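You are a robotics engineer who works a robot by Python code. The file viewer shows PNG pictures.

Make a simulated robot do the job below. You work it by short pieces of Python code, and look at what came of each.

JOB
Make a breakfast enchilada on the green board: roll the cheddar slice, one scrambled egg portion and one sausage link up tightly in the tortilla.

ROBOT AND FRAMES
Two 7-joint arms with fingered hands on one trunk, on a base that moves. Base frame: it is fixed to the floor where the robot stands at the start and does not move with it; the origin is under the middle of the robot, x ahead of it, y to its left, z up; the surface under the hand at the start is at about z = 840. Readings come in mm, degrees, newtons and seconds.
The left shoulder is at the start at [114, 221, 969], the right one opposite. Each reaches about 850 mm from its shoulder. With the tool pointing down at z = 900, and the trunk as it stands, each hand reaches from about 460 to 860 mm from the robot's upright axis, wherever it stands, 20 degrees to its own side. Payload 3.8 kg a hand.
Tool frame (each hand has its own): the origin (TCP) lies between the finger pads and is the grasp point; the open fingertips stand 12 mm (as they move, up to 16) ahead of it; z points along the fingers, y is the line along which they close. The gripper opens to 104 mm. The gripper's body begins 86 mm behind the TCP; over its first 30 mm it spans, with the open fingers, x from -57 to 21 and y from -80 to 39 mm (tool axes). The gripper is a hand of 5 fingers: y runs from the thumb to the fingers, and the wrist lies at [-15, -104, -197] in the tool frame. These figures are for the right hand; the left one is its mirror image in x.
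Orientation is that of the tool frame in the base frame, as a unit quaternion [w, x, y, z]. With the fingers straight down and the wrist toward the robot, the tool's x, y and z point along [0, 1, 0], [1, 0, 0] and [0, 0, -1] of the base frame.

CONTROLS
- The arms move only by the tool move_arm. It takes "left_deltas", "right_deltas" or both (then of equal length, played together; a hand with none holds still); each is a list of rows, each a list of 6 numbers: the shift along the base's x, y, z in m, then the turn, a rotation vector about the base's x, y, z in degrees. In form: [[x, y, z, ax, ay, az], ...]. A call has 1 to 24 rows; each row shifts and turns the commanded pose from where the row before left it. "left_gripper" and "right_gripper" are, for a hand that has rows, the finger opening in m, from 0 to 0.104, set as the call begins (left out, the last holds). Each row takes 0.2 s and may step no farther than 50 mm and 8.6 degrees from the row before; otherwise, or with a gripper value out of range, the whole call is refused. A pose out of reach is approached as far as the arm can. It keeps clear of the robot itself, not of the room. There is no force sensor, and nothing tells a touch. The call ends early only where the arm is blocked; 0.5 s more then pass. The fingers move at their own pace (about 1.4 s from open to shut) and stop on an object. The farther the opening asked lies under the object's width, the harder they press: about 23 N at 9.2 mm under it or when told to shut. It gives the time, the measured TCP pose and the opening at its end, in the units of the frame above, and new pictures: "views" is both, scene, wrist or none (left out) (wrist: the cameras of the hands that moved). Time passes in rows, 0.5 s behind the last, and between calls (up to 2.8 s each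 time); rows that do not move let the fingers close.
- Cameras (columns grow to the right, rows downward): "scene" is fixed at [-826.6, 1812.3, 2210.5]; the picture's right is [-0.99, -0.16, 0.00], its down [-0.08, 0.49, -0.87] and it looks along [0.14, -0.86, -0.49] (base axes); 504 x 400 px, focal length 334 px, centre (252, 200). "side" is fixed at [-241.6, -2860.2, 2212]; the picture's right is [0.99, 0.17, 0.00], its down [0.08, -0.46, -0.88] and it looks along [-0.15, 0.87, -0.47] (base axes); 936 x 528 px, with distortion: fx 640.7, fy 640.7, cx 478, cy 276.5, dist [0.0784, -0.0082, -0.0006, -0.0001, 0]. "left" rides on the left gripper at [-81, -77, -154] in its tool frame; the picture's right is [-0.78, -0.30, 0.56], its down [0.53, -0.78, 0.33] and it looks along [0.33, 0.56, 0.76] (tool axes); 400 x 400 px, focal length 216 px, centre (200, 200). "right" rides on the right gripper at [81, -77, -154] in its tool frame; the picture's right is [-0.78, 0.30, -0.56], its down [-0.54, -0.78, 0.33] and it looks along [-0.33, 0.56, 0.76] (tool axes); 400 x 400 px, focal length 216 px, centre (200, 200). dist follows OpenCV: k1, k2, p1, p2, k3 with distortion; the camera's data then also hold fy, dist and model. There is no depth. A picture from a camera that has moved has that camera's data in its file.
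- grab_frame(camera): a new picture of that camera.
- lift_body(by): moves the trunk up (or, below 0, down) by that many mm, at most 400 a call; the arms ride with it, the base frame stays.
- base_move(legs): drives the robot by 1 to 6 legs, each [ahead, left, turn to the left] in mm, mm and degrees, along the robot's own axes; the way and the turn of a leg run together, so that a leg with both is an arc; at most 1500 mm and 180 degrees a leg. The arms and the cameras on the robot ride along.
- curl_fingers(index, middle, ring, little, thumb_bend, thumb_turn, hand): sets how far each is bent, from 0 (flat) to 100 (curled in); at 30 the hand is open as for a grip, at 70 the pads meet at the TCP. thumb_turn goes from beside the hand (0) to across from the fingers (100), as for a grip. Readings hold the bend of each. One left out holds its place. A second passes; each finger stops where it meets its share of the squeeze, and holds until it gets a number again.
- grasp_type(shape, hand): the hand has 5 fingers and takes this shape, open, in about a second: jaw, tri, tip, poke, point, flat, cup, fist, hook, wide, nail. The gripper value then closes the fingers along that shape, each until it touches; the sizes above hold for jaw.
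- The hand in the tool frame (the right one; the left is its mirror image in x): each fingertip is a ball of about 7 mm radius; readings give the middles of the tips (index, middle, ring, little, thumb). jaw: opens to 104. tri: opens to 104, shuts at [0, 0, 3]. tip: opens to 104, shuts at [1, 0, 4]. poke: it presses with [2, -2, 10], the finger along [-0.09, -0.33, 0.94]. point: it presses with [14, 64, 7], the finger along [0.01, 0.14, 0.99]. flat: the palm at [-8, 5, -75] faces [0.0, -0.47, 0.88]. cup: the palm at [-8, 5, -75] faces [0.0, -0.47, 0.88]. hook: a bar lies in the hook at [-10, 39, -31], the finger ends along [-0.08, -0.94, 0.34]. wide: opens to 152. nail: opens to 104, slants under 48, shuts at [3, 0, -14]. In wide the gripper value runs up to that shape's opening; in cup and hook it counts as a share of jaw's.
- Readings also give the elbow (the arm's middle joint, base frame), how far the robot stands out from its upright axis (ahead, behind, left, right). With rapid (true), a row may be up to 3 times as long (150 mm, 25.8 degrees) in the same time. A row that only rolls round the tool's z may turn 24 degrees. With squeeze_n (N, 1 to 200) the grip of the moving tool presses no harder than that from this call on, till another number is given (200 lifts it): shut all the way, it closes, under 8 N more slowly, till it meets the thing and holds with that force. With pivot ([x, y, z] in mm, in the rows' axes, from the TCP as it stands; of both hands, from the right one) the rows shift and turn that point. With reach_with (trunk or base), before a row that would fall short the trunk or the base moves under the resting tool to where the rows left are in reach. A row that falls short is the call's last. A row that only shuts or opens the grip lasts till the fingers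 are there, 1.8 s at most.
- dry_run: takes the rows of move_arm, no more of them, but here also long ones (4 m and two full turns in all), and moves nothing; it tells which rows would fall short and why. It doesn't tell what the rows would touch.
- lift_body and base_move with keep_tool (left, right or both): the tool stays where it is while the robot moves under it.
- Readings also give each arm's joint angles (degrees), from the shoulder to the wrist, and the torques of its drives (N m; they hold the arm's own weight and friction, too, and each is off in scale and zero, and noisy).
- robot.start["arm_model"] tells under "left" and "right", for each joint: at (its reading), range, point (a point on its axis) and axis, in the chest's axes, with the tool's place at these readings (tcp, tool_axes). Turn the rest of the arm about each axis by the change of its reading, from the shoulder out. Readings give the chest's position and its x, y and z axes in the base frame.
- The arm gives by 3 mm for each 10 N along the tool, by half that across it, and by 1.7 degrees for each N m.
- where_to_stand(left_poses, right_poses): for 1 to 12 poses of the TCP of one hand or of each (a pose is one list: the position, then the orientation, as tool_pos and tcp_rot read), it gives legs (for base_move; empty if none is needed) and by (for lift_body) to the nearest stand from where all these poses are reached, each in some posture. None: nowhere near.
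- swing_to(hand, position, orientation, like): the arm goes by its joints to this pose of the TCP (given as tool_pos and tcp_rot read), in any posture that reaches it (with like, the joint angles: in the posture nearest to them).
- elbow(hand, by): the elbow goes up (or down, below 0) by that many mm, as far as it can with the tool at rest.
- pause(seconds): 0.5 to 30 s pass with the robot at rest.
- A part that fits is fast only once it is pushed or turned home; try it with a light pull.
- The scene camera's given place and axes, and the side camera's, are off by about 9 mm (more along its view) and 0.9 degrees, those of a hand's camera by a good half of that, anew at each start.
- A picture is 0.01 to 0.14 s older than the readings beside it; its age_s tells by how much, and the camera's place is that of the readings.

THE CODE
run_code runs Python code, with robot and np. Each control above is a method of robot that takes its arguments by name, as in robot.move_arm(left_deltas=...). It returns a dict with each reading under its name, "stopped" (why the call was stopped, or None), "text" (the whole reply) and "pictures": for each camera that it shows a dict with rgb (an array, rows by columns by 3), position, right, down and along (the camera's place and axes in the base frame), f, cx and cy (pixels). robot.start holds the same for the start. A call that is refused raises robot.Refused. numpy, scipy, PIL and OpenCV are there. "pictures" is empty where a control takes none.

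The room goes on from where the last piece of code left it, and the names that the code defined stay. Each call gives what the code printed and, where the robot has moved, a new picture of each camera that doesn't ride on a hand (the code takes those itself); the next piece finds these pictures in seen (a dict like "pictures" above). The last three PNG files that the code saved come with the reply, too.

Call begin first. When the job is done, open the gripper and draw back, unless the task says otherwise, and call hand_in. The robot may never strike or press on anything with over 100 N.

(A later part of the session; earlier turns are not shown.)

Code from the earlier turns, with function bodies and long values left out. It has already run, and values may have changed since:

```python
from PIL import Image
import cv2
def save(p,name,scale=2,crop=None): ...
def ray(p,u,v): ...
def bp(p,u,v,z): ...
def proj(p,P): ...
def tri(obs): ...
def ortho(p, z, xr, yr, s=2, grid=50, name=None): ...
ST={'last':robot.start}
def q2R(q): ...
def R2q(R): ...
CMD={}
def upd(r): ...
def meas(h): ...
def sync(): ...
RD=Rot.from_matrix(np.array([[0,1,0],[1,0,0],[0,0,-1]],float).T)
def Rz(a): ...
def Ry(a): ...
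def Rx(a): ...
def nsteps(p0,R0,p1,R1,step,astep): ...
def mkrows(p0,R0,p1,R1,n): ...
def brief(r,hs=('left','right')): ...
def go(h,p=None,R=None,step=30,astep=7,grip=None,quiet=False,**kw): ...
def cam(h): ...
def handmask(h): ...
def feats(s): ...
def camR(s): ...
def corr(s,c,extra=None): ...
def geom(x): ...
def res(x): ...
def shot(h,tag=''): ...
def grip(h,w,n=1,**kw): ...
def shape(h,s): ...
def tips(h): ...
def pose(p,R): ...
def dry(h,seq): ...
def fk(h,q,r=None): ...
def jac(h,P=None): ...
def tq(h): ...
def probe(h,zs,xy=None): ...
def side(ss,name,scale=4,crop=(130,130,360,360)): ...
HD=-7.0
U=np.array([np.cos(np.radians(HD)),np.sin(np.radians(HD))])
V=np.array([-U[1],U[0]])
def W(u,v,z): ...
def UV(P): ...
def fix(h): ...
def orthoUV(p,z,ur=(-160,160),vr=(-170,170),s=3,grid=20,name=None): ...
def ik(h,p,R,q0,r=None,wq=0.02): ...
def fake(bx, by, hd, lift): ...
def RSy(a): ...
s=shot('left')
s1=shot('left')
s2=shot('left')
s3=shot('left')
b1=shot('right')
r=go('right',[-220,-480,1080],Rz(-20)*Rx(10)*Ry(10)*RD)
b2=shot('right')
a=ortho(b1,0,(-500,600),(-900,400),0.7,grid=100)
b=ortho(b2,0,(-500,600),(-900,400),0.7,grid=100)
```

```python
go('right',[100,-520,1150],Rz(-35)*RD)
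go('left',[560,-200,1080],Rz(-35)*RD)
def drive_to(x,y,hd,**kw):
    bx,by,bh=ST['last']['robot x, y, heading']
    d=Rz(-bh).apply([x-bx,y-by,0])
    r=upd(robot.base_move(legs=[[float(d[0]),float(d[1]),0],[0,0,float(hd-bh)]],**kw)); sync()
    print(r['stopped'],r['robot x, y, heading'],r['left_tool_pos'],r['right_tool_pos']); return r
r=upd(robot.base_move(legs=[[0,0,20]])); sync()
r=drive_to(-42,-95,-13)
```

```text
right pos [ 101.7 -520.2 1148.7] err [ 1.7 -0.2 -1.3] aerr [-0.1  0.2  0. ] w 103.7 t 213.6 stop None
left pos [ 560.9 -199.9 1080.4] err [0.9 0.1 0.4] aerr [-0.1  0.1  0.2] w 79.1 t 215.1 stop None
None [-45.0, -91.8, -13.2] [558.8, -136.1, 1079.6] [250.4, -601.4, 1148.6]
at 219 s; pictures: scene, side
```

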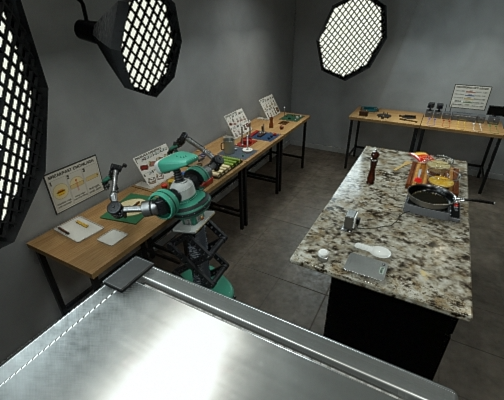

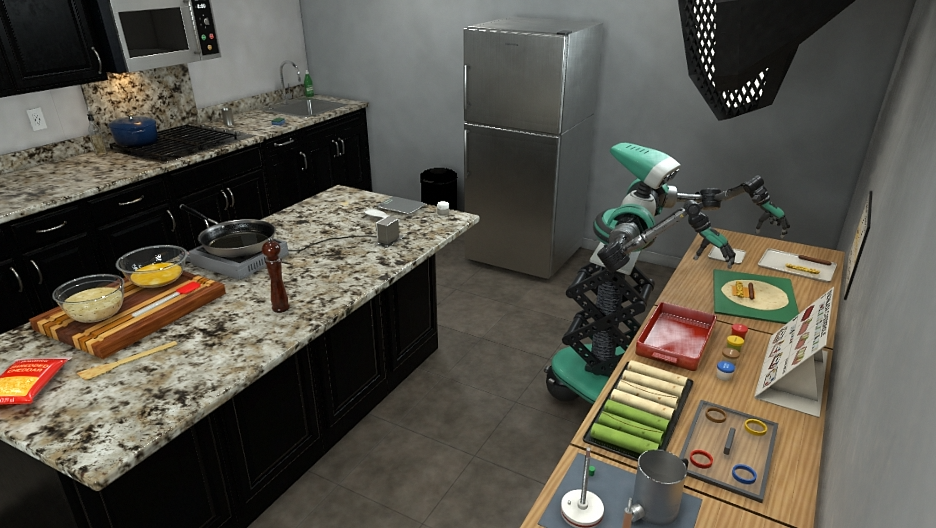

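```python
r=ST['last']; print(r['chest position'],r['chest axes'],r['right_joint angles'],r['left_joint angles'])
def RP(pitch,yaw=0,roll=0): return Rz(HD+yaw)*Ry(pitch)*Rx(roll)*RD
bx,by,bh=r['robot x, y, heading']
for lift in [140,200,260]:
    fr=fake(bx,by,bh,lift)
    for u in [-120,-40,30,90]:
        q=np.array([50,50,60,100,60,-70,30.]); out=[]
        for pit in [-35,-20,0,20,40,50,60,70,80]:
            q,ep,ea=ik('right',W(u,0,872),RP(pit),q,fr)
            el=fk('right',q,fr)[2][3]
            out.append(f"{pit}:{ep:.0f}/{el[2]:.0f}")
        print(lift,u,out,np.round(q))
```

```text
[-26.0, -98.0, 1136.8] [[0.9613, -0.2248, -0.1594], [0.2277, 0.9737, -0.0005], [0.1554, -0.0359, 0.9872]] [-52.5, 84.4, 102.7, 113.3, 92.3, -93.6, 17.9] [90.4, 28.4, -53.8, 93.0, 50.8, -99.8, 48.4]
140 -120 ['-35:0/860', '-20:0/854', '0:0/862', '20:0/914', '40:0/984', '50:0/1012', '60:0/1038', '70:0/1065', '80:0/1091'] [  91.    1. -108.   31.  119. -114.   25.]
140 -40 ['-35:0/852', '-20:0/859', '0:0/884', '20:0/923', '40:0/994', '50:0/1033', '60:2/1101', '70:22/1097', '80:42/1091'] [  90.   -8.  -96.   11.  103. -114.   16.]
140 30 ['-35:0/859', '-20:0/875', '0:0/913', '20:0/970', '40:0/1100', '50:19/1113', '60:39/1110', '70:60/1107', '80:80/1102'] [  87.   -9.  -35.   11.   40. -112.   14.]
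140 90 ['-35:0/874', '-20:0/898', '0:0/950', '20:0/1043', '40:30/1118', '50:50/1117', '60:70/1116', '70:90/1113', '80:111/1110'] [  87.  -10.  -17.   11.   22. -107.   12.]
200 -120 ['-35:0/923', '-20:0/917', '0:0/921', '20:0/945', '40:5/991', '50:21/1025', '60:16/1080', '70:0/1127', '80:20/1124'] [  72.  -19.   59.   11.  -60. -114.    4.]
200 -40 ['-35:0/916', '-20:0/921', '0:0/943', '20:0/985', '40:0/1055', '50:2/1148', '60:22/1146', '70:42/1143', '80:62/1139'] [  73.  -11.  -15.   11.   17. -110.   11.]
200 30 ['-35:0/926', '-20:0/940', '0:0/978', '20:0/1046', '40:18/1156', '50:37/1156', '60:57/1155', '70:77/1153', '80:98/1150'] [  75.  -13.   11.   11.  -10. -104.    9.]
200 90 ['-35:0/950', '-20:0/971', '0:0/1027', '20:9/1154', '40:48/1159', '50:67/1160', '60:87/1160', '70:107/1159', '80:127/1158'] [ 77. -15.  30.  11. -28. -97.   7.]
260 -120 ['-35:0/1007', '-20:0/1008', '0:0/1012', '20:0/1030', '40:0/1071', '50:0/1106', '60:6/1180', '70:26/1178', '80:46/1175'] [  60.  -16.   30.   11.  -31. -105.    6.]
260 -40 ['-35:0/1002', '-20:0/1010', '0:0/1031', '20:0/1073', '40:5/1192', '50:25/1193', '60:45/1192', '70:64/1191', '80:85/1189'] [ 64. -16.  36.  11. -36. -99.   6.]
260 30 ['-35:0/1019', '-20:0/1033', '0:0/1071', '20:1/1191', '40:40/1199', '50:59/1200', '60:79/1201', '70:98/1200', '80:118/1200'] [ 66. -15.  34.  11. -34. -92.   6.]
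260 90 ['-35:0/1052', '-20:0/1073', '0:0/1153', '20:34/1195', '40:71/1202', '50:90/1204', '60:109/1206', '70:128/1206', '80:147/1206'] [ 67. -14.  31.  11. -30. -87.   7.]
at 219 s; pictures: none, as the robot has not moved
```

```python
def spheres(h,p,R,tp=None):
    sx=1 if h=='right' else -1
    tp=np.array(ST['last'][h+'_fingertips']) if tp is None else np.array(tp)
    S=[]
    def cap(a,b,r,n=4):
        for t in np.linspace(0,1,n): S.append(np.r_[np.array(a)*(1-t)+np.array(b)*t,r])
    for k,x in enumerate([10,-10,-28,-45]):
        kn=np.array([sx*x,22,-82]); mid=(kn+tp[k])/2+[0,18,0]
        cap(tp[k],mid,10); cap(mid,kn,12)
    cap(tp[4],[sx*3,-42,-55],11); cap([sx*3,-40,-55],[0,-35,-90],22)
    for x in(0,-34): cap([sx*x,10,-92],[sx*x,-55,-125],26)
    cap([-15*sx,-70,-135],[-15*sx,-104,-197],46)
    cap([-15*sx,-90,-170],[81*sx,-82,-164],15); S.append([86*sx,-85,-165,27])
    S=np.array(S,float); return p+R.apply(S[:,:3]),S[:,3]
def clear(L=None,Rr=None,tl=None,tr=None):
    L=L or CMD['left']; Rr=Rr or CMD['right']
    a,ra=spheres('left',*L,tl); b,rb=spheres('right',*Rr,tr)
    D=np.linalg.norm(a[:,None]-b[None],axis=2)-ra[:,None]-rb[None]
    i,j=np.unravel_index(D.argmin(),D.shape)
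    return round(D.min()),int(i),int(j),round((a[:,2]-ra).min()),round((b[:,2]-rb).min())
shape('left','fist')
LOBS=(W(35,165,925),RP(-30,-90))
for pit in(-30,0,30,60):
    for u in(-120,-30): print(pit,u,clear(LOBS,(W(u,0,872),RP(pit))))
dry('left',[(W(35,165,1000),RP(-30,-90)),LOBS])
r=go('left',W(35,165,1020),RP(-30,-90)); print(r['left_elbow'],r['left_joint angles'])
r=go('left',*LOBS); print(r['left_elbow'],r['left_joint angles'])
s=shot('left'); save(s,'l.png',2.5)
```

```text
-30 -120 (159, 32, 1, 931, 830)
-30 -30 (127, 32, 4, 931, 830)
0 -120 (149, 32, 4, 931, 858)
0 -30 (124, 32, 40, 931, 858)
30 -120 (137, 4, 56, 931, 829)
30 -30 (80, 4, 56, 931, 829)
60 -120 (68, 4, 56, 931, 809)
60 -30 (59, 20, 56, 931, 809)
every row is in reach
left fingertips at the last pose, as now bent (base frame): [[555.0, -80.0, 972.0], [570.0, -83.0, 967.0], [585.0, -80.0, 970.0], [598.0, -79.0, 973.0], [535.0, -120.0, 952.0]]
left pos [ 554.6 -114.6 1019.5] err [-2.2  1.9 -0.5] aerr [-0.1 -0.3  0.2] w 0.0 t 224.3 stop None
[316.5, 205.1, 1015.9] [66.3, 34.0, -30.8, 74.4, 109.0, -80.7, -57.9]
left pos [ 553.7 -112.8  923.4] err [-3.1  3.7 -1.6] aerr [-0.2 -0.3  0.2] w 0.0 t 225.7 stop None
[294.1, 204.0, 975.9] [56.6, 32.9, -30.4, 72.3, 107.5, -77.5, -68.1]
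at 226 s; pictures: scene, side, l.png
```

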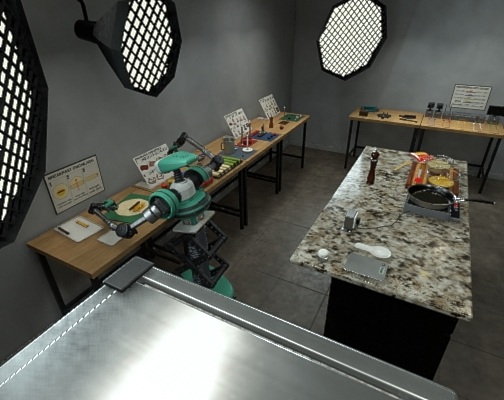

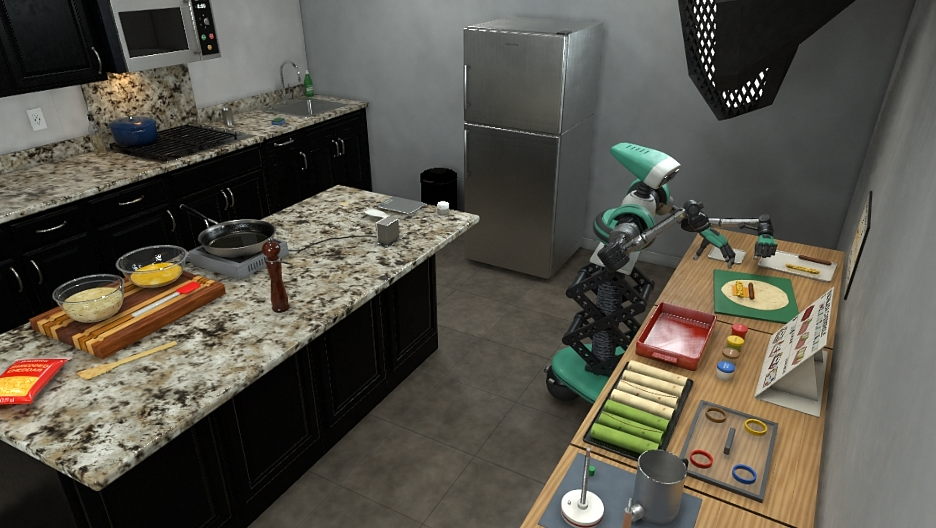

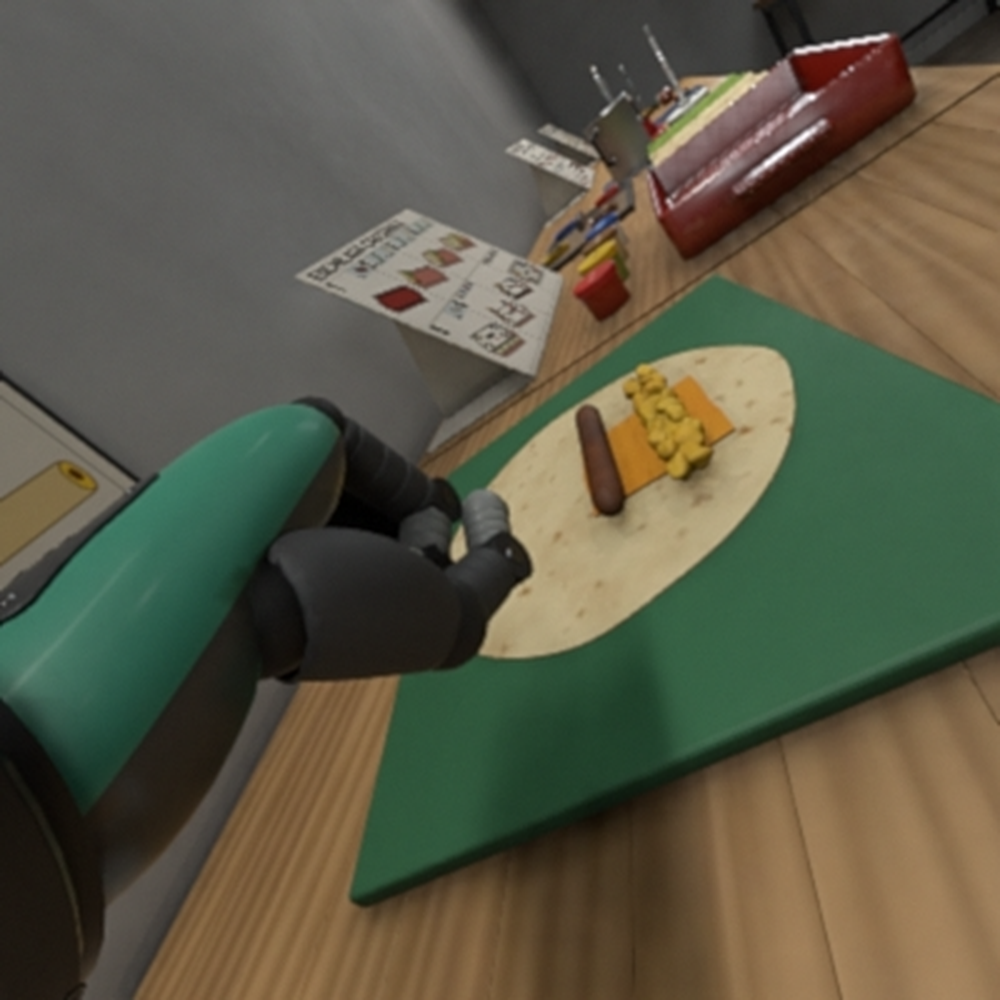

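```python
def view(p,T,fov=130,size=800,aspect=0.75):
    # upright virtual view centred on T, fov = width in mm at T
    T=np.asarray(T,float); o=np.array(p['position']); a=T-o; D=np.linalg.norm(a); a/=D
    rt=np.cross(a,[0,0,1]); rt/=np.linalg.norm(rt); dn=np.cross(a,rt)
    H=int(size*aspect); xs=(np.arange(size)-size/2+.5)*fov/size; ys=(np.arange(H)-H/2+.5)*fov/size
    P=T+xs[None,:,None]*rt+ys[:,None,None]*dn
    uv=proj(p,P).astype(np.float32)-0.5
    return cv2.remap(p['rgb'],uv[...,0],uv[...,1],cv2.INTER_CUBIC)
def look(u=-30,v=0,z=865,fov=300,name='v.png',hs=('left','right'),size=800):
    ss=[shot(h) for h in hs]
    Image.fromarray(np.hstack([view(s,W(u,v,z),fov,size) for s in ss])).save(name); return ss
def st(h):
    r=ST['last']; p,R=meas(h)
    print(h,'tcp',np.round(UV(p),1),'err',np.round(UV(p)-UV(CMD[h][0]),1),'w',r[h+'_grip_width'],'tips',np.round(UV(tips(h))[[0,1,2,4]],1).tolist(),'tq',r[h+'_joint torques'],'elb',np.round(r[h+'_elbow']))
r=go('right',[380,-420,1080],RP(0)); print(r['right_elbow'],r['right_joint angles'])
r=go('right',W(-27,8,960),RP(0),grip=80); print(r['right_elbow'],r['right_joint angles']); fix('right')
r=go('right',W(-27,8,895),RP(0)); print(r['right_elbow'],r['right_joint angles']); st('right')
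ss=look(); orthoUV(ss[1],862,name='o.png');
```

```text
right pos [ 383.8 -419.1 1078.6] err [ 3.8  0.9 -1.4] aerr [-0.3  0.2 -0.4] w 103.7 t 227.8 stop None
[13.6, -601.3, 1202.2] [-44.7, 111.6, 77.1, 120.2, 84.9, -75.7, 47.2]
right pos [ 475.7 -265.2  959.3] err [-0.5 -0.4 -0.7] aerr [-0.3  0.  -0.1] w 78.1 t 229.9 stop None
[163.9, -506.3, 1237.1] [-55.2, 147.2, 64.7, 107.9, 70.5, -60.6, 76.6]
right pos [ 475.4 -265.6  894. ] err [-0.8 -0.8 -1. ] aerr [0.3 0.1 0. ] w 78.2 t 231.0 stop None
[175.7, -515.6, 1192.2] [-66.0, 146.5, 66.0, 107.6, 59.3, -59.8, 80.4]
right tcp [-27.7   7.1 894. ] err [-0.7 -0.9 -1. ] w 78.2 tips [[20.0, 12.2, 890.3], [19.3, -3.7, 890.1], [20.6, -20.2, 893.9], [-75.5, 7.4, 891.4]] tq [14.19, 0.15, 7.79, -1.53, -0.62, 0.18, 0.0] elb [ 176. -516. 1192.]
at 231 s; pictures: scene, side, v.png, o.png
```

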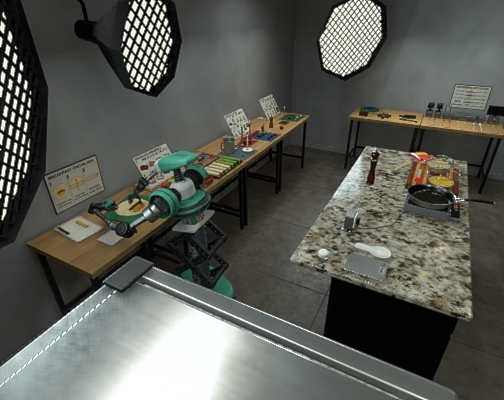

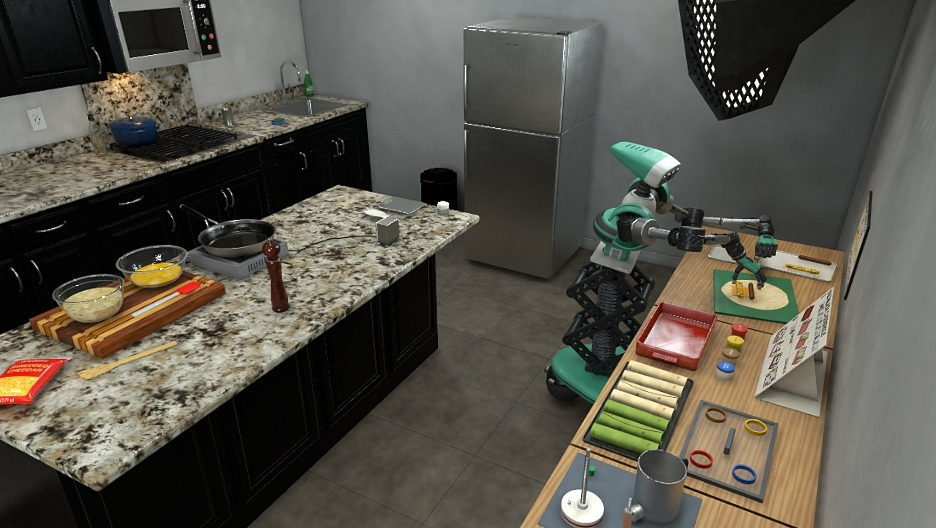

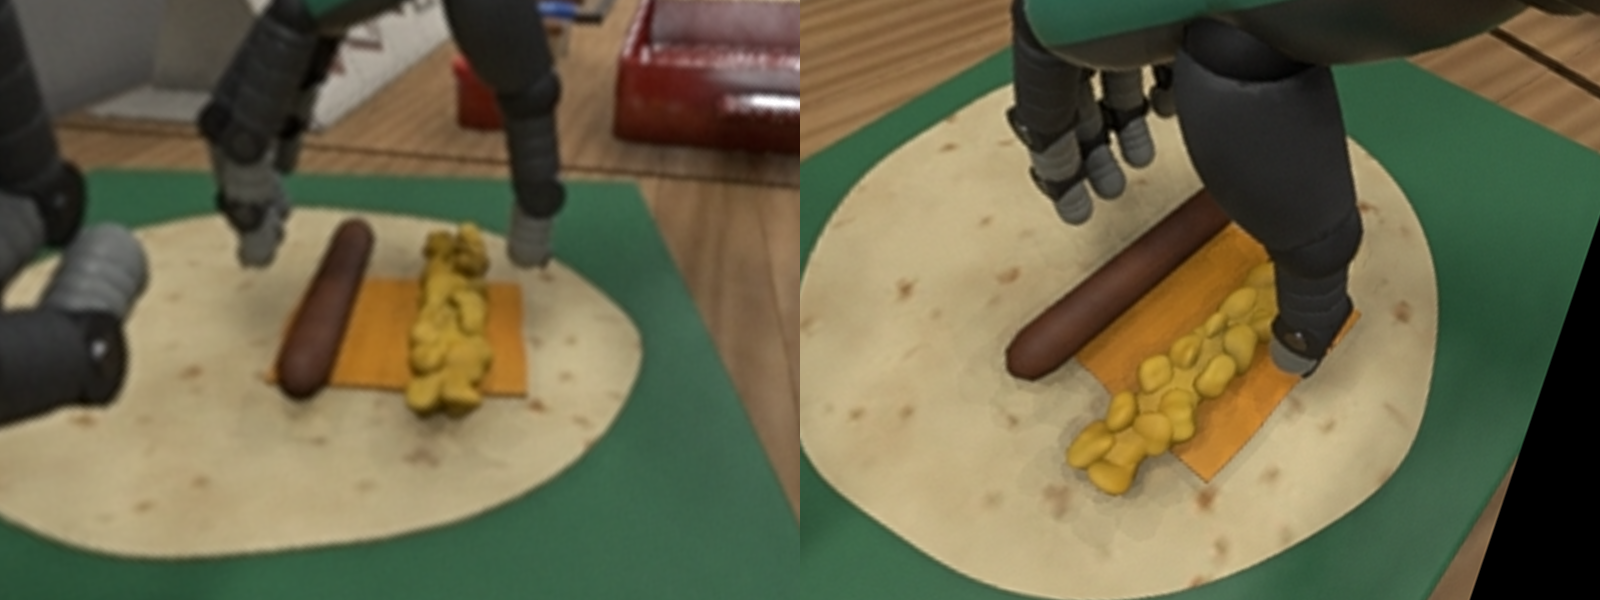

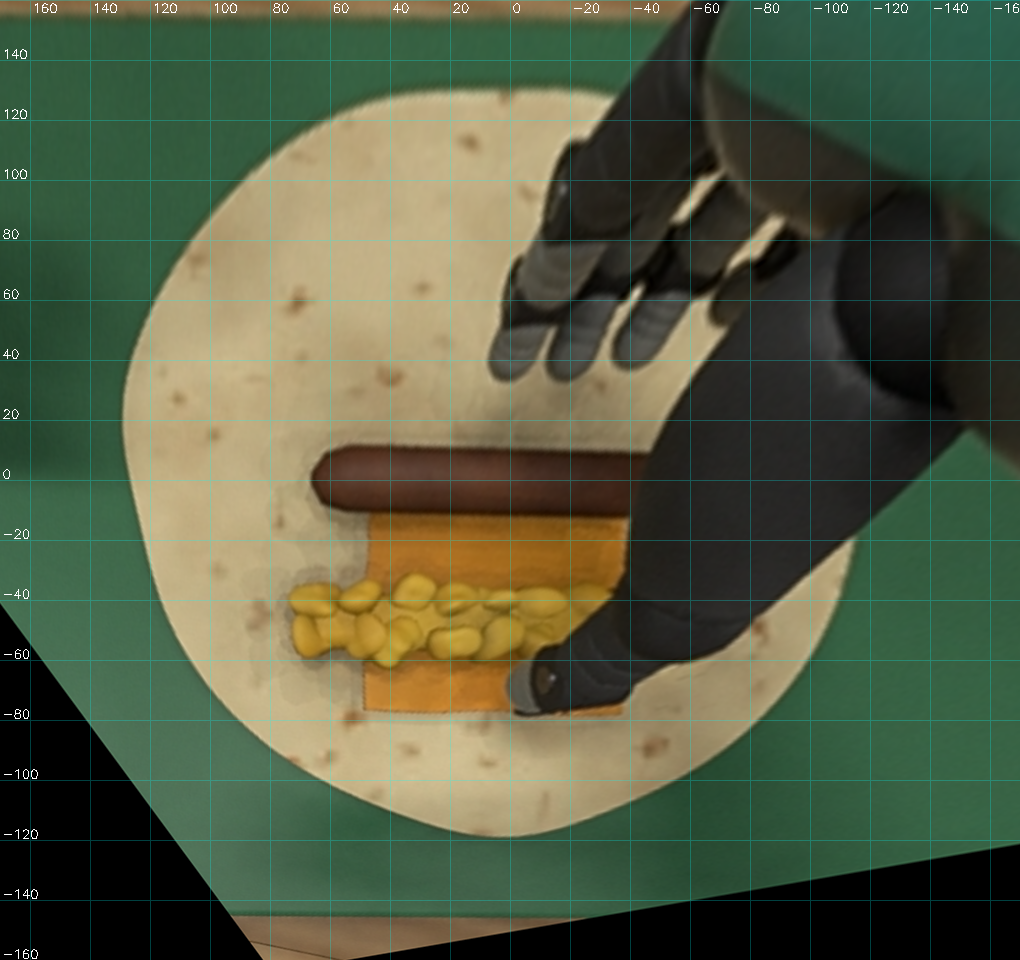

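```python
go('right',W(-60,-60,1000),RP(0))
r=go('right',[400,-420,1100],RP(-10))
q,ep,ea=ik('right',np.array([400,-420,1100.]),RP(-10),np.array([85,55,-30,105,85,-95,25.]),wq=0.05); print(np.round(q),ep,ea,fk('right',q)[2][3])
r=upd(robot.swing_to(hand='right',position=[400.,-420.,1100.],orientation=[float(x) for x in R2q(RP(-10))],like=[float(x) for x in q])); sync()
print(r['stopped'],r['right_joint angles'],r['right_elbow'],r['right_tool_pos'])
```

```text
right pos [ 436.7 -330.3 1000.2] err [ 1.6 -2.1  0.2] aerr [0.4 0.1 0. ] w 78.2 t 232.5 stop None
right pos [ 400.  -418.8 1100.3] err [0.  1.2 0.3] aerr [ 0.4 -0.1  0. ] w 78.2 t 234.0 stop None
[ 76.  61. -36. 123.  63. -91.  42.] 0.020802666225400446 0.008536702311388315 [  55.00640194 -595.84796806 1091.74857343]
None [83.0, 65.0, -46.2, 123.7, 65.7, -86.1, 44.9] [41.6, -602.6, 1115.7] [399.5, -419.2, 1099.9]
at 238 s; pictures: scene, side
```

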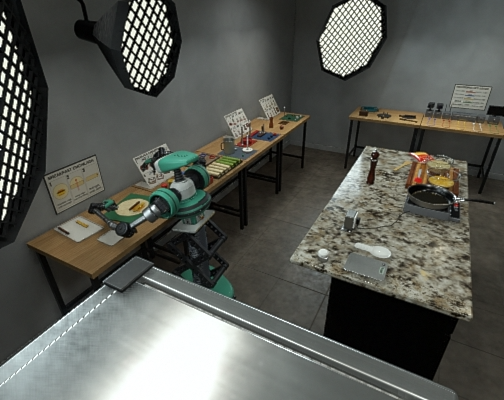

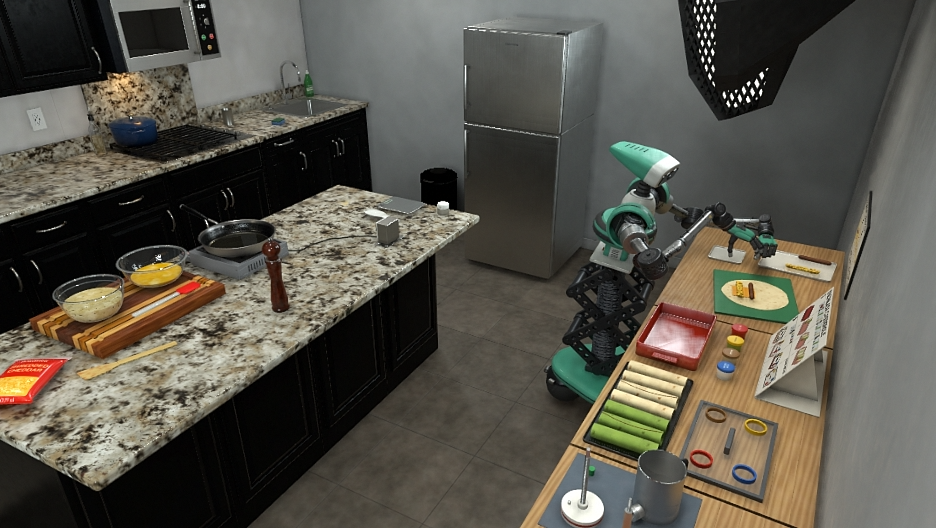

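```python
r=go('right',W(-26.5,6,960),RP(0)); fix('right')
r=go('right',W(-26.5,6,890),RP(0)); print(r['right_joint angles']); fix('right')
r=go('right',W(-26.5,6,876),RP(0),step=7); probe('right',[873,871.5]); st('right')
r=grip('right',58,n=3,squeeze_n=2); st('right')
r=grip('right',42,n=5); st('right')
ss=look(fov=220); orthoUV(ss[1],862,name='o.png');
```

```text
right pos [ 476.1 -265.3  961. ] err [-0.3  1.5  1. ] aerr [0.3 0.1 0.2] w 78.2 t 240.2 stop None
right pos [ 477.4 -265.8  888.8] err [ 1.   1.  -1.2] aerr [-0.2 -0.2  0.1] w 78.2 t 241.3 stop None
[73.4, 34.4, -69.9, 106.8, 39.3, -81.7, 59.9]
right pos [ 476.8 -269.   876.5] err [ 0.4 -2.2  0.5] aerr [-0.2 -0.2  0.1] w 78.2 t 242.1 stop None
873 [ 0.2 -2.8  0.8] [13.98  0.26  7.65  2.41 -0.69  0.39  0.02] [870.3 870.3 870.9] 78.2
871.5 [ 0.9 -3.6 -0.3] [13.89 -0.32  7.83  2.65 -0.71  0.35  0.04] [867.7 867.7 868.3] 78.2
right tcp [-25.2   2.5 871.2] err [ 1.3 -3.5 -0.3] w 78.2 tips [[22.5, 7.7, 867.7], [21.8, -8.2, 867.7], [23.2, -24.7, 871.6], [-73.0, 2.8, 868.3]] tq [13.89, -0.32, 7.83, 2.65, -0.71, 0.35, 0.04] elb [ 153. -515. 1031.]
right tcp [-25.2   2.6 871.3] err [ 1.3 -3.4 -0.2] w 57.6 tips [[10.8, 9.2, 867.0], [11.3, -8.7, 866.9], [11.4, -24.7, 871.6], [-62.1, 2.5, 868.1]] tq [14.13, 0.2, 8.18, 2.59, -0.62, 0.34, 0.0] elb [ 153. -515. 1031.]
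right tcp [-25.1   2.7 871.5] err [ 1.4 -3.3  0. ] w 46.0 tips [[4.8, 8.3, 867.7], [5.2, -8.2, 866.5], [3.1, -25.4, 871.4], [-57.0, 2.7, 868.2]] tq [13.95, -0.06, 7.82, 2.55, -0.6, 0.33, 0.01] elb [ 153. -515. 1031.]
at 249 s; pictures: scene, side, v.png, o.png
```

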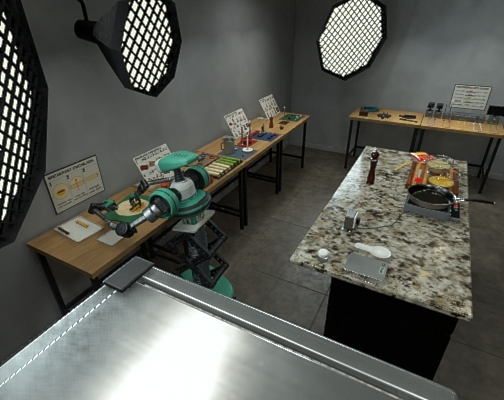

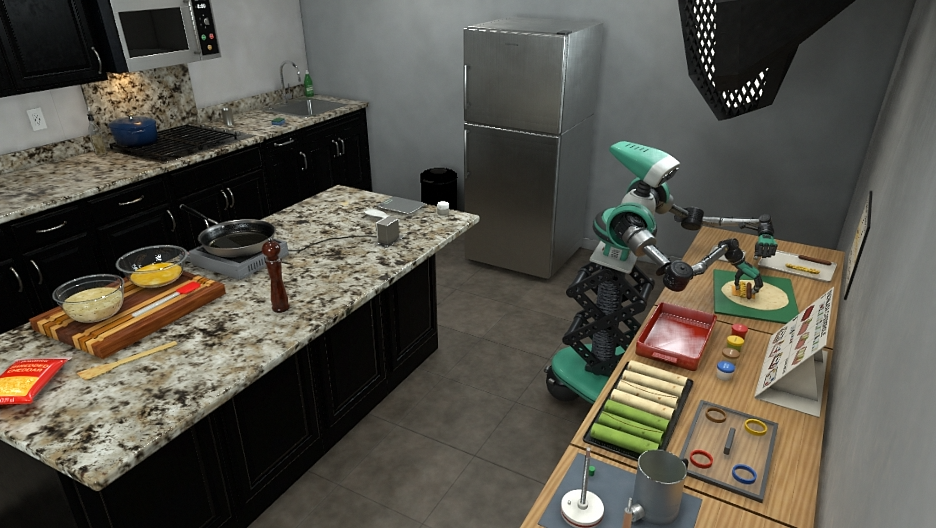

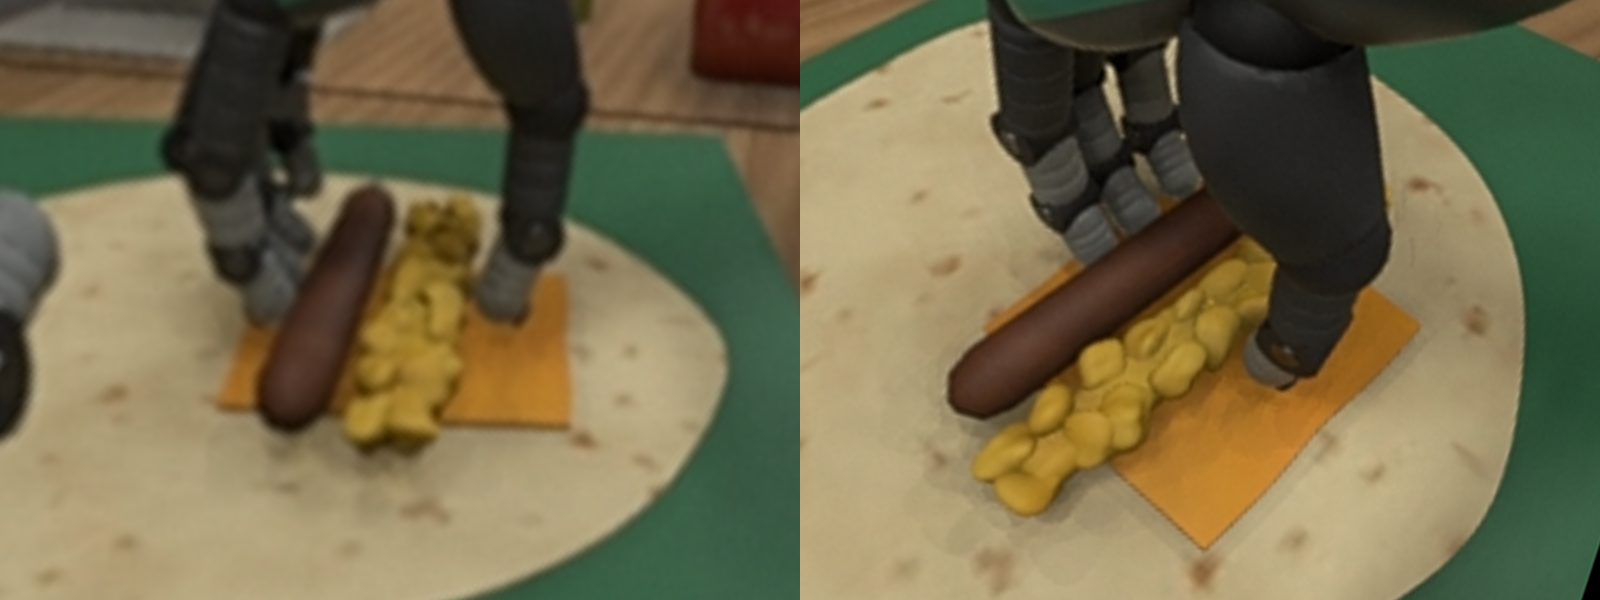

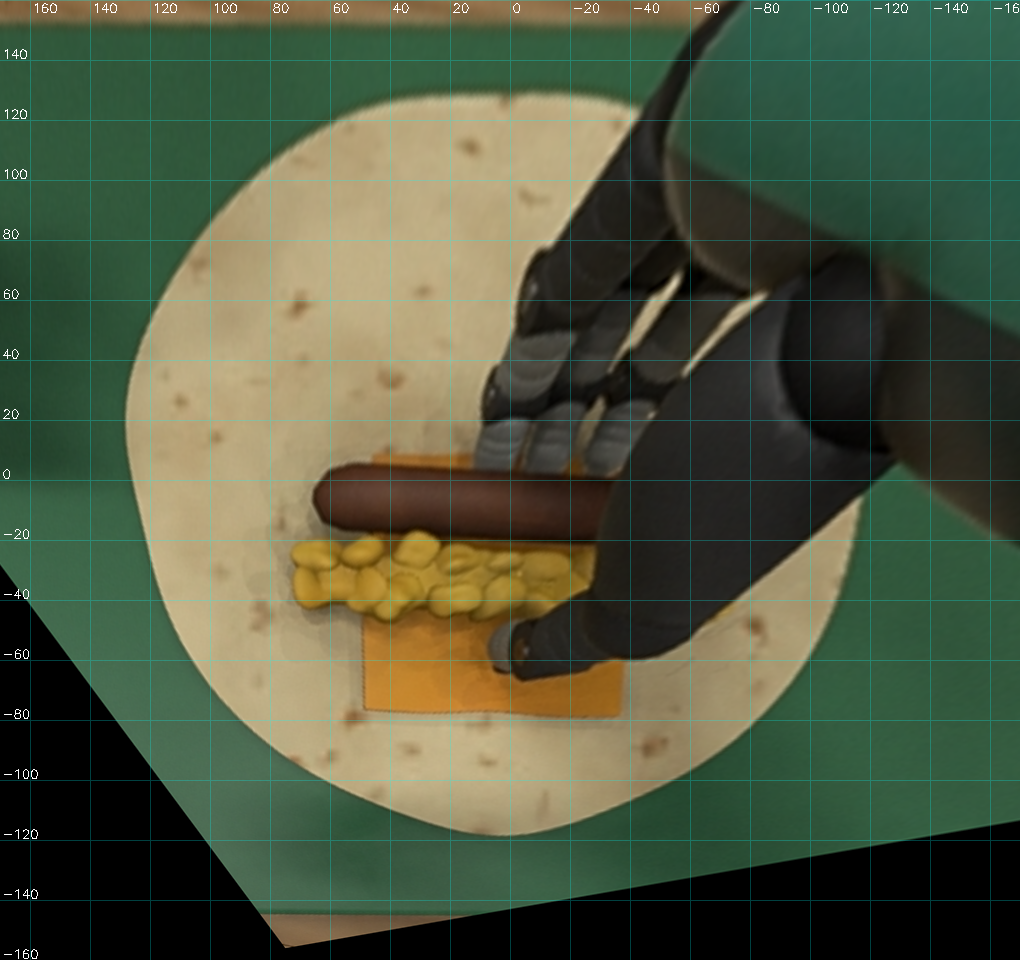

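```python
go('right',None,RP(0,3.5),astep=1.5)
grip('right',62,n=2)
go('right',W(-26.5,6,900),None,step=10)
shape('right','tri'); grip('right',36)
def tipgo(h,k,P,R,**kw):
    # bring fingertip(s) k to P with orientation R
    t=np.array(ST['last'][h+'_fingertips'])[k]; t=t.mean(0) if t.ndim>1 else t
    return go(h,np.asarray(P,float)-R.apply(t),R,**kw)
tipgo('right',[0,1],W(-97,2,895),RP(8)); fix('right')
tipgo('right',[0,1],W(-97,2,868),RP(8),step=8); st('right')
z=CMD['right'][0][2]; probe('right',[z-3,z-5,z-6,z-7,z-8]); st('right')
ss=look(u=-70,fov=220); orthoUV(ss[1],853,ur=(-200,120),name='o.png');
```

```text
right pos [ 477.2 -270.3  871.1] err [ 0.8 -3.5 -0.4] aerr [-0.2  0.1  0. ] w 46.0 t 250.0 stop None
right pos [ 476.2 -270.1  899.3] err [-0.2 -3.3 -0.7] aerr [-0.2  0.1  0. ] w 63.5 t 252.5 stop None
right pos [ 379.5 -263.5  901.7] err [-2.3 -3.9 -1. ] aerr [-0.3 -0.3  0.1] w 35.3 t 256.9 stop None
right pos [ 383.4 -258.5  878. ] err [1.6 1.1 2.3] aerr [0.1 0.4 0. ] w 35.3 t 258.0 stop None
right tcp [-119.8    2.9  878. ] err [1.4 1.3 2.3] w 35.3 tips [[-96.1, 12.9, 870.1], [-95.2, -6.3, 870.3], [-118.4, -21.9, 935.0], [-145.8, 2.1, 878.6]] tq [11.99, 0.51, 7.38, 2.27, -0.6, 0.19, 0.05] elb [ 131. -537. 1033.]
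872.6523707228123 [ 1.5 -0.2  2.1] [12.21  0.95  7.48  2.24 -0.58  0.28  0.02] [866.9 867.1 875.4] 35.3
870.6523707228123 [ 1.5  0.3 -0.1] [11.96  0.23  7.    2.27 -0.59  0.26  0.03] [862.7 862.9 871.2] 35.3
869.6523707228123 [ 2.4 -0.4 -0.4] [11.92  0.91  7.3   2.52 -0.5   0.28  0.  ] [861.4 861.6 869.9] 35.3
868.6523707228123 [ 0.5 -0.9  1. ] [11.89  0.88  7.16  2.68 -0.56  0.26  0.03] [861.8 862.  870.3] 35.3
867.6523707228123 [1.2 1.  1.3] [ 1.153e+01  6.000e-02  6.740e+00  2.080e+00 -3.900e-01  1.100e-01
  1.000e-02] [861.1 861.3 869.6] 35.3
right tcp [-120.2    2.8  869. ] err [1.  1.2 1.3] w 35.3 tips [[-96.4, 12.8, 861.1], [-95.6, -6.4, 861.3], [-118.9, -22.2, 925.9], [-146.2, 2.0, 869.6]] tq [11.53, 0.06, 6.74, 2.08, -0.39, 0.11, 0.01] elb [ 127. -535. 1029.]
at 261 s; pictures: scene, side, v.png, o.png
```

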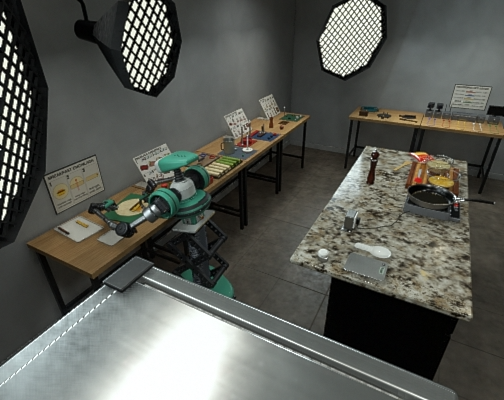

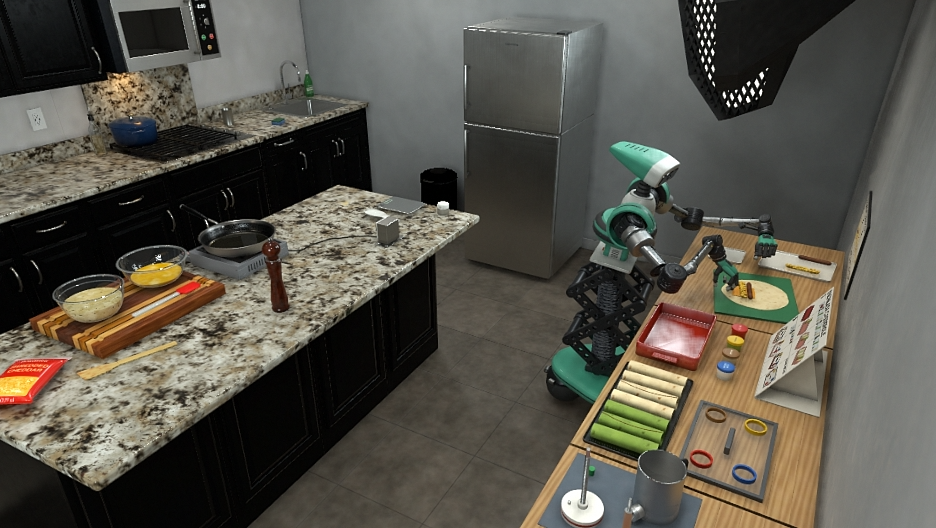

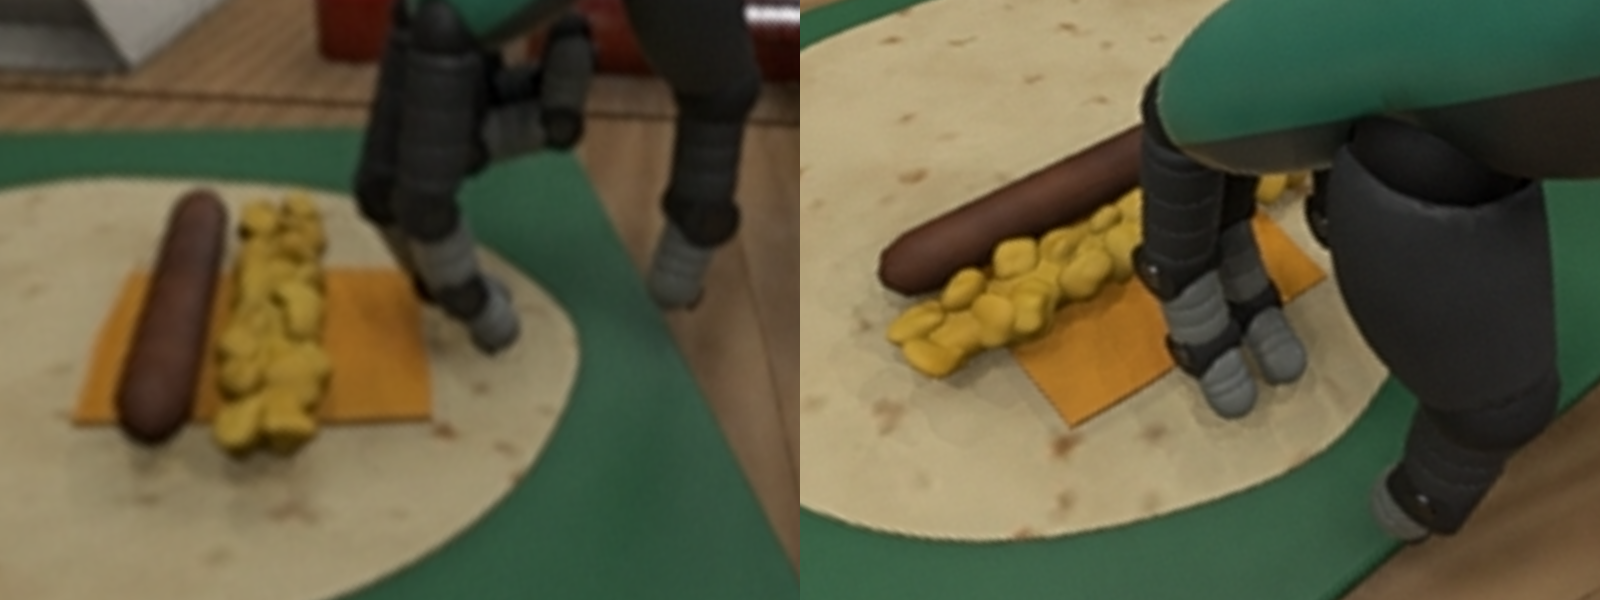

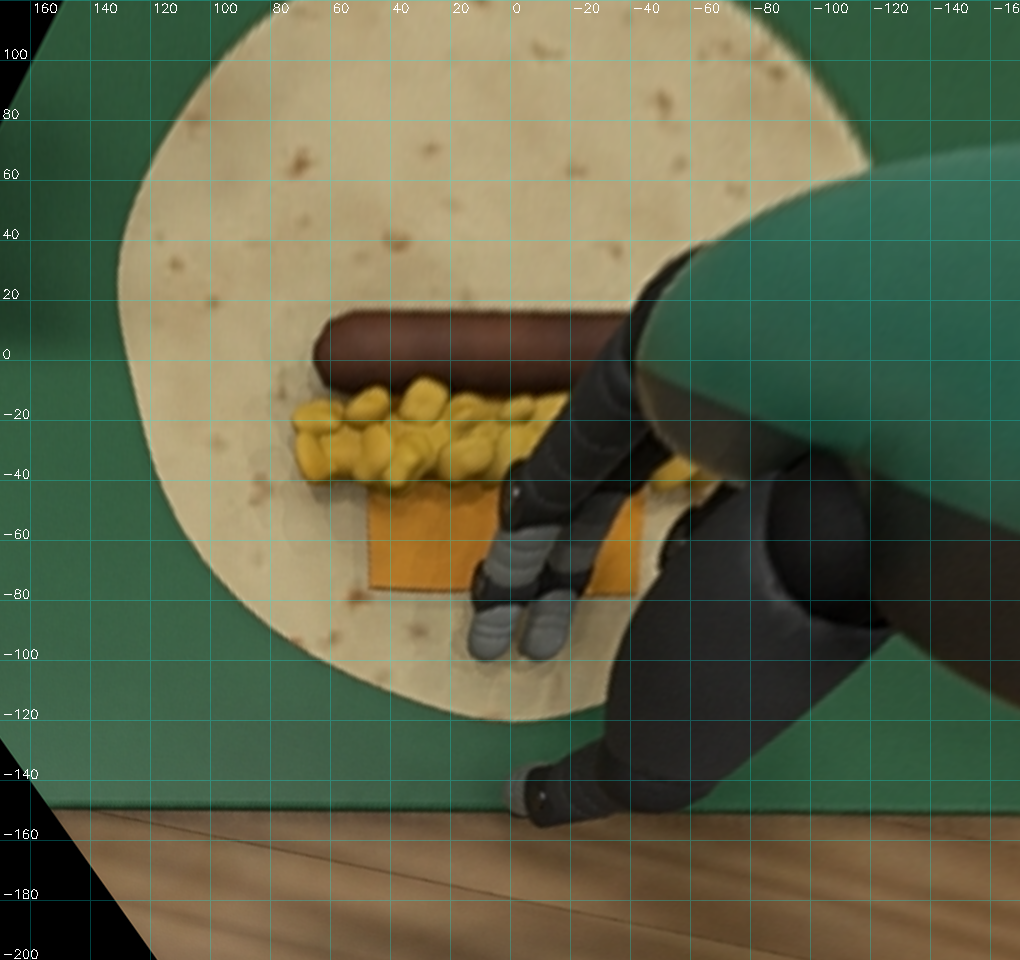

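```python
def rel(h,du=0,dv=0,dz=0,R=None,**kw):
    p=CMD[h][0]+np.r_[du*U+dv*V,dz]; return go(h,p,R,**kw)
rel('right',dz=-1,quiet=True); st('right')
rel('right',du=-20,step=2.5,quiet=True); st('right')
s=shot('right'); orthoUV(s,853,ur=(-200,120),name='o.png');
```

```text
right tcp [-119.8    2.8  868.7] err [1.4 1.2 2. ] w 35.3 tips [[-96.0, 12.8, 860.8], [-95.2, -6.4, 861.0], [-118.5, -22.1, 925.6], [-145.8, 2.0, 869.3]] tq [10.97, 0.02, 6.26, 2.09, -0.33, 0.13, -0.07] elb [ 127. -535. 1029.]
right tcp [-139.     1.6  868.9] err [ 2.2 -0.   2.2] w 34.2 tips [[-116.0, 10.3, 861.3], [-113.3, -7.6, 861.2], [-137.7, -23.4, 925.8], [-165.0, 0.8, 869.5]] tq [11.05, 1.12, 6.35, 2.38, -0.18, 0.09, 0.0] elb [ 120. -540. 1026.]
at 263 s; pictures: scene, side, o.png
```

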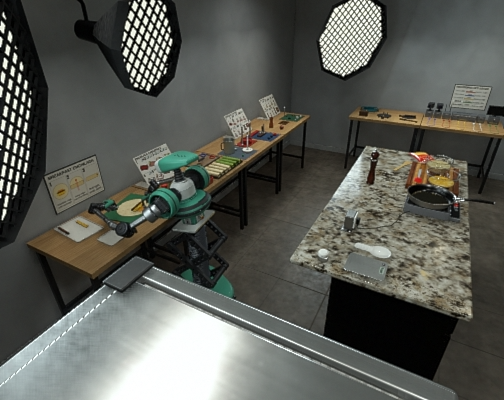

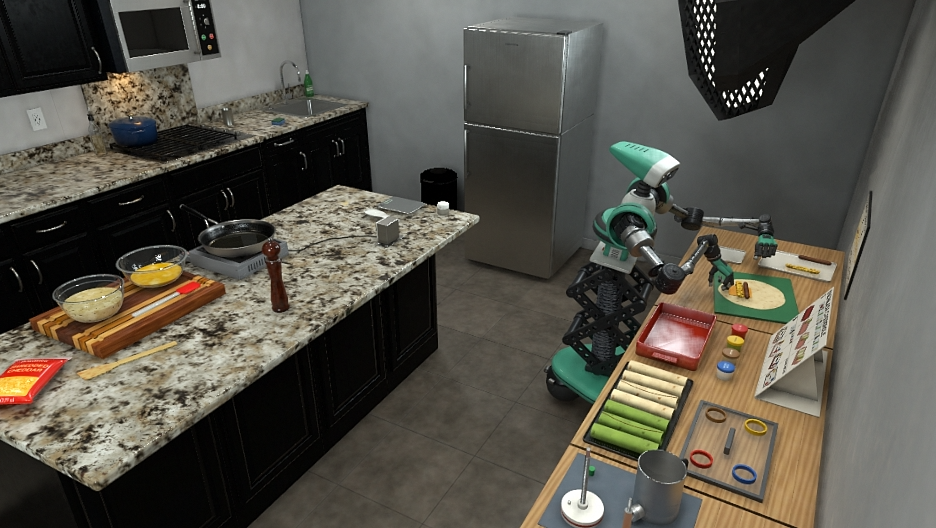

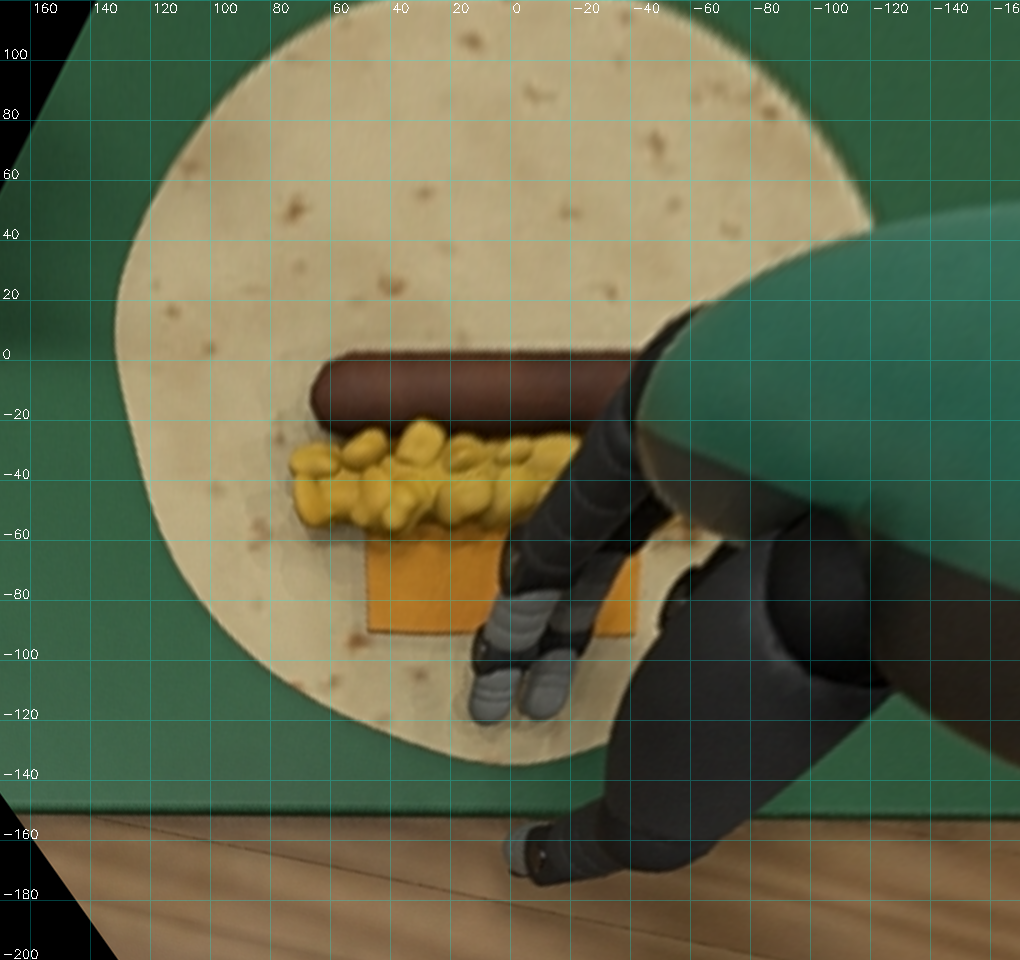

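```python
rel('right',dz=-0.7,quiet=True)
rel('right',du=-27,step=3,quiet=True); st('right')
ss=look(u=-130,fov=220); orthoUV(ss[1],853,ur=(-220,100),name='o.png');
```

```text
right tcp [-166.1    1.6  868.3] err [ 2.1 -0.   2.3] w 35.3 tips [[-144.0, 9.3, 861.0], [-140.7, -7.2, 860.7], [-164.9, -23.3, 925.3], [-192.1, 0.8, 868.8]] tq [9.31, 1.47, 5.37, 2.49, 0.17, 0.05, -0.05] elb [ 110. -546. 1022.]
at 266 s; pictures: scene, side, v.png, o.png
```

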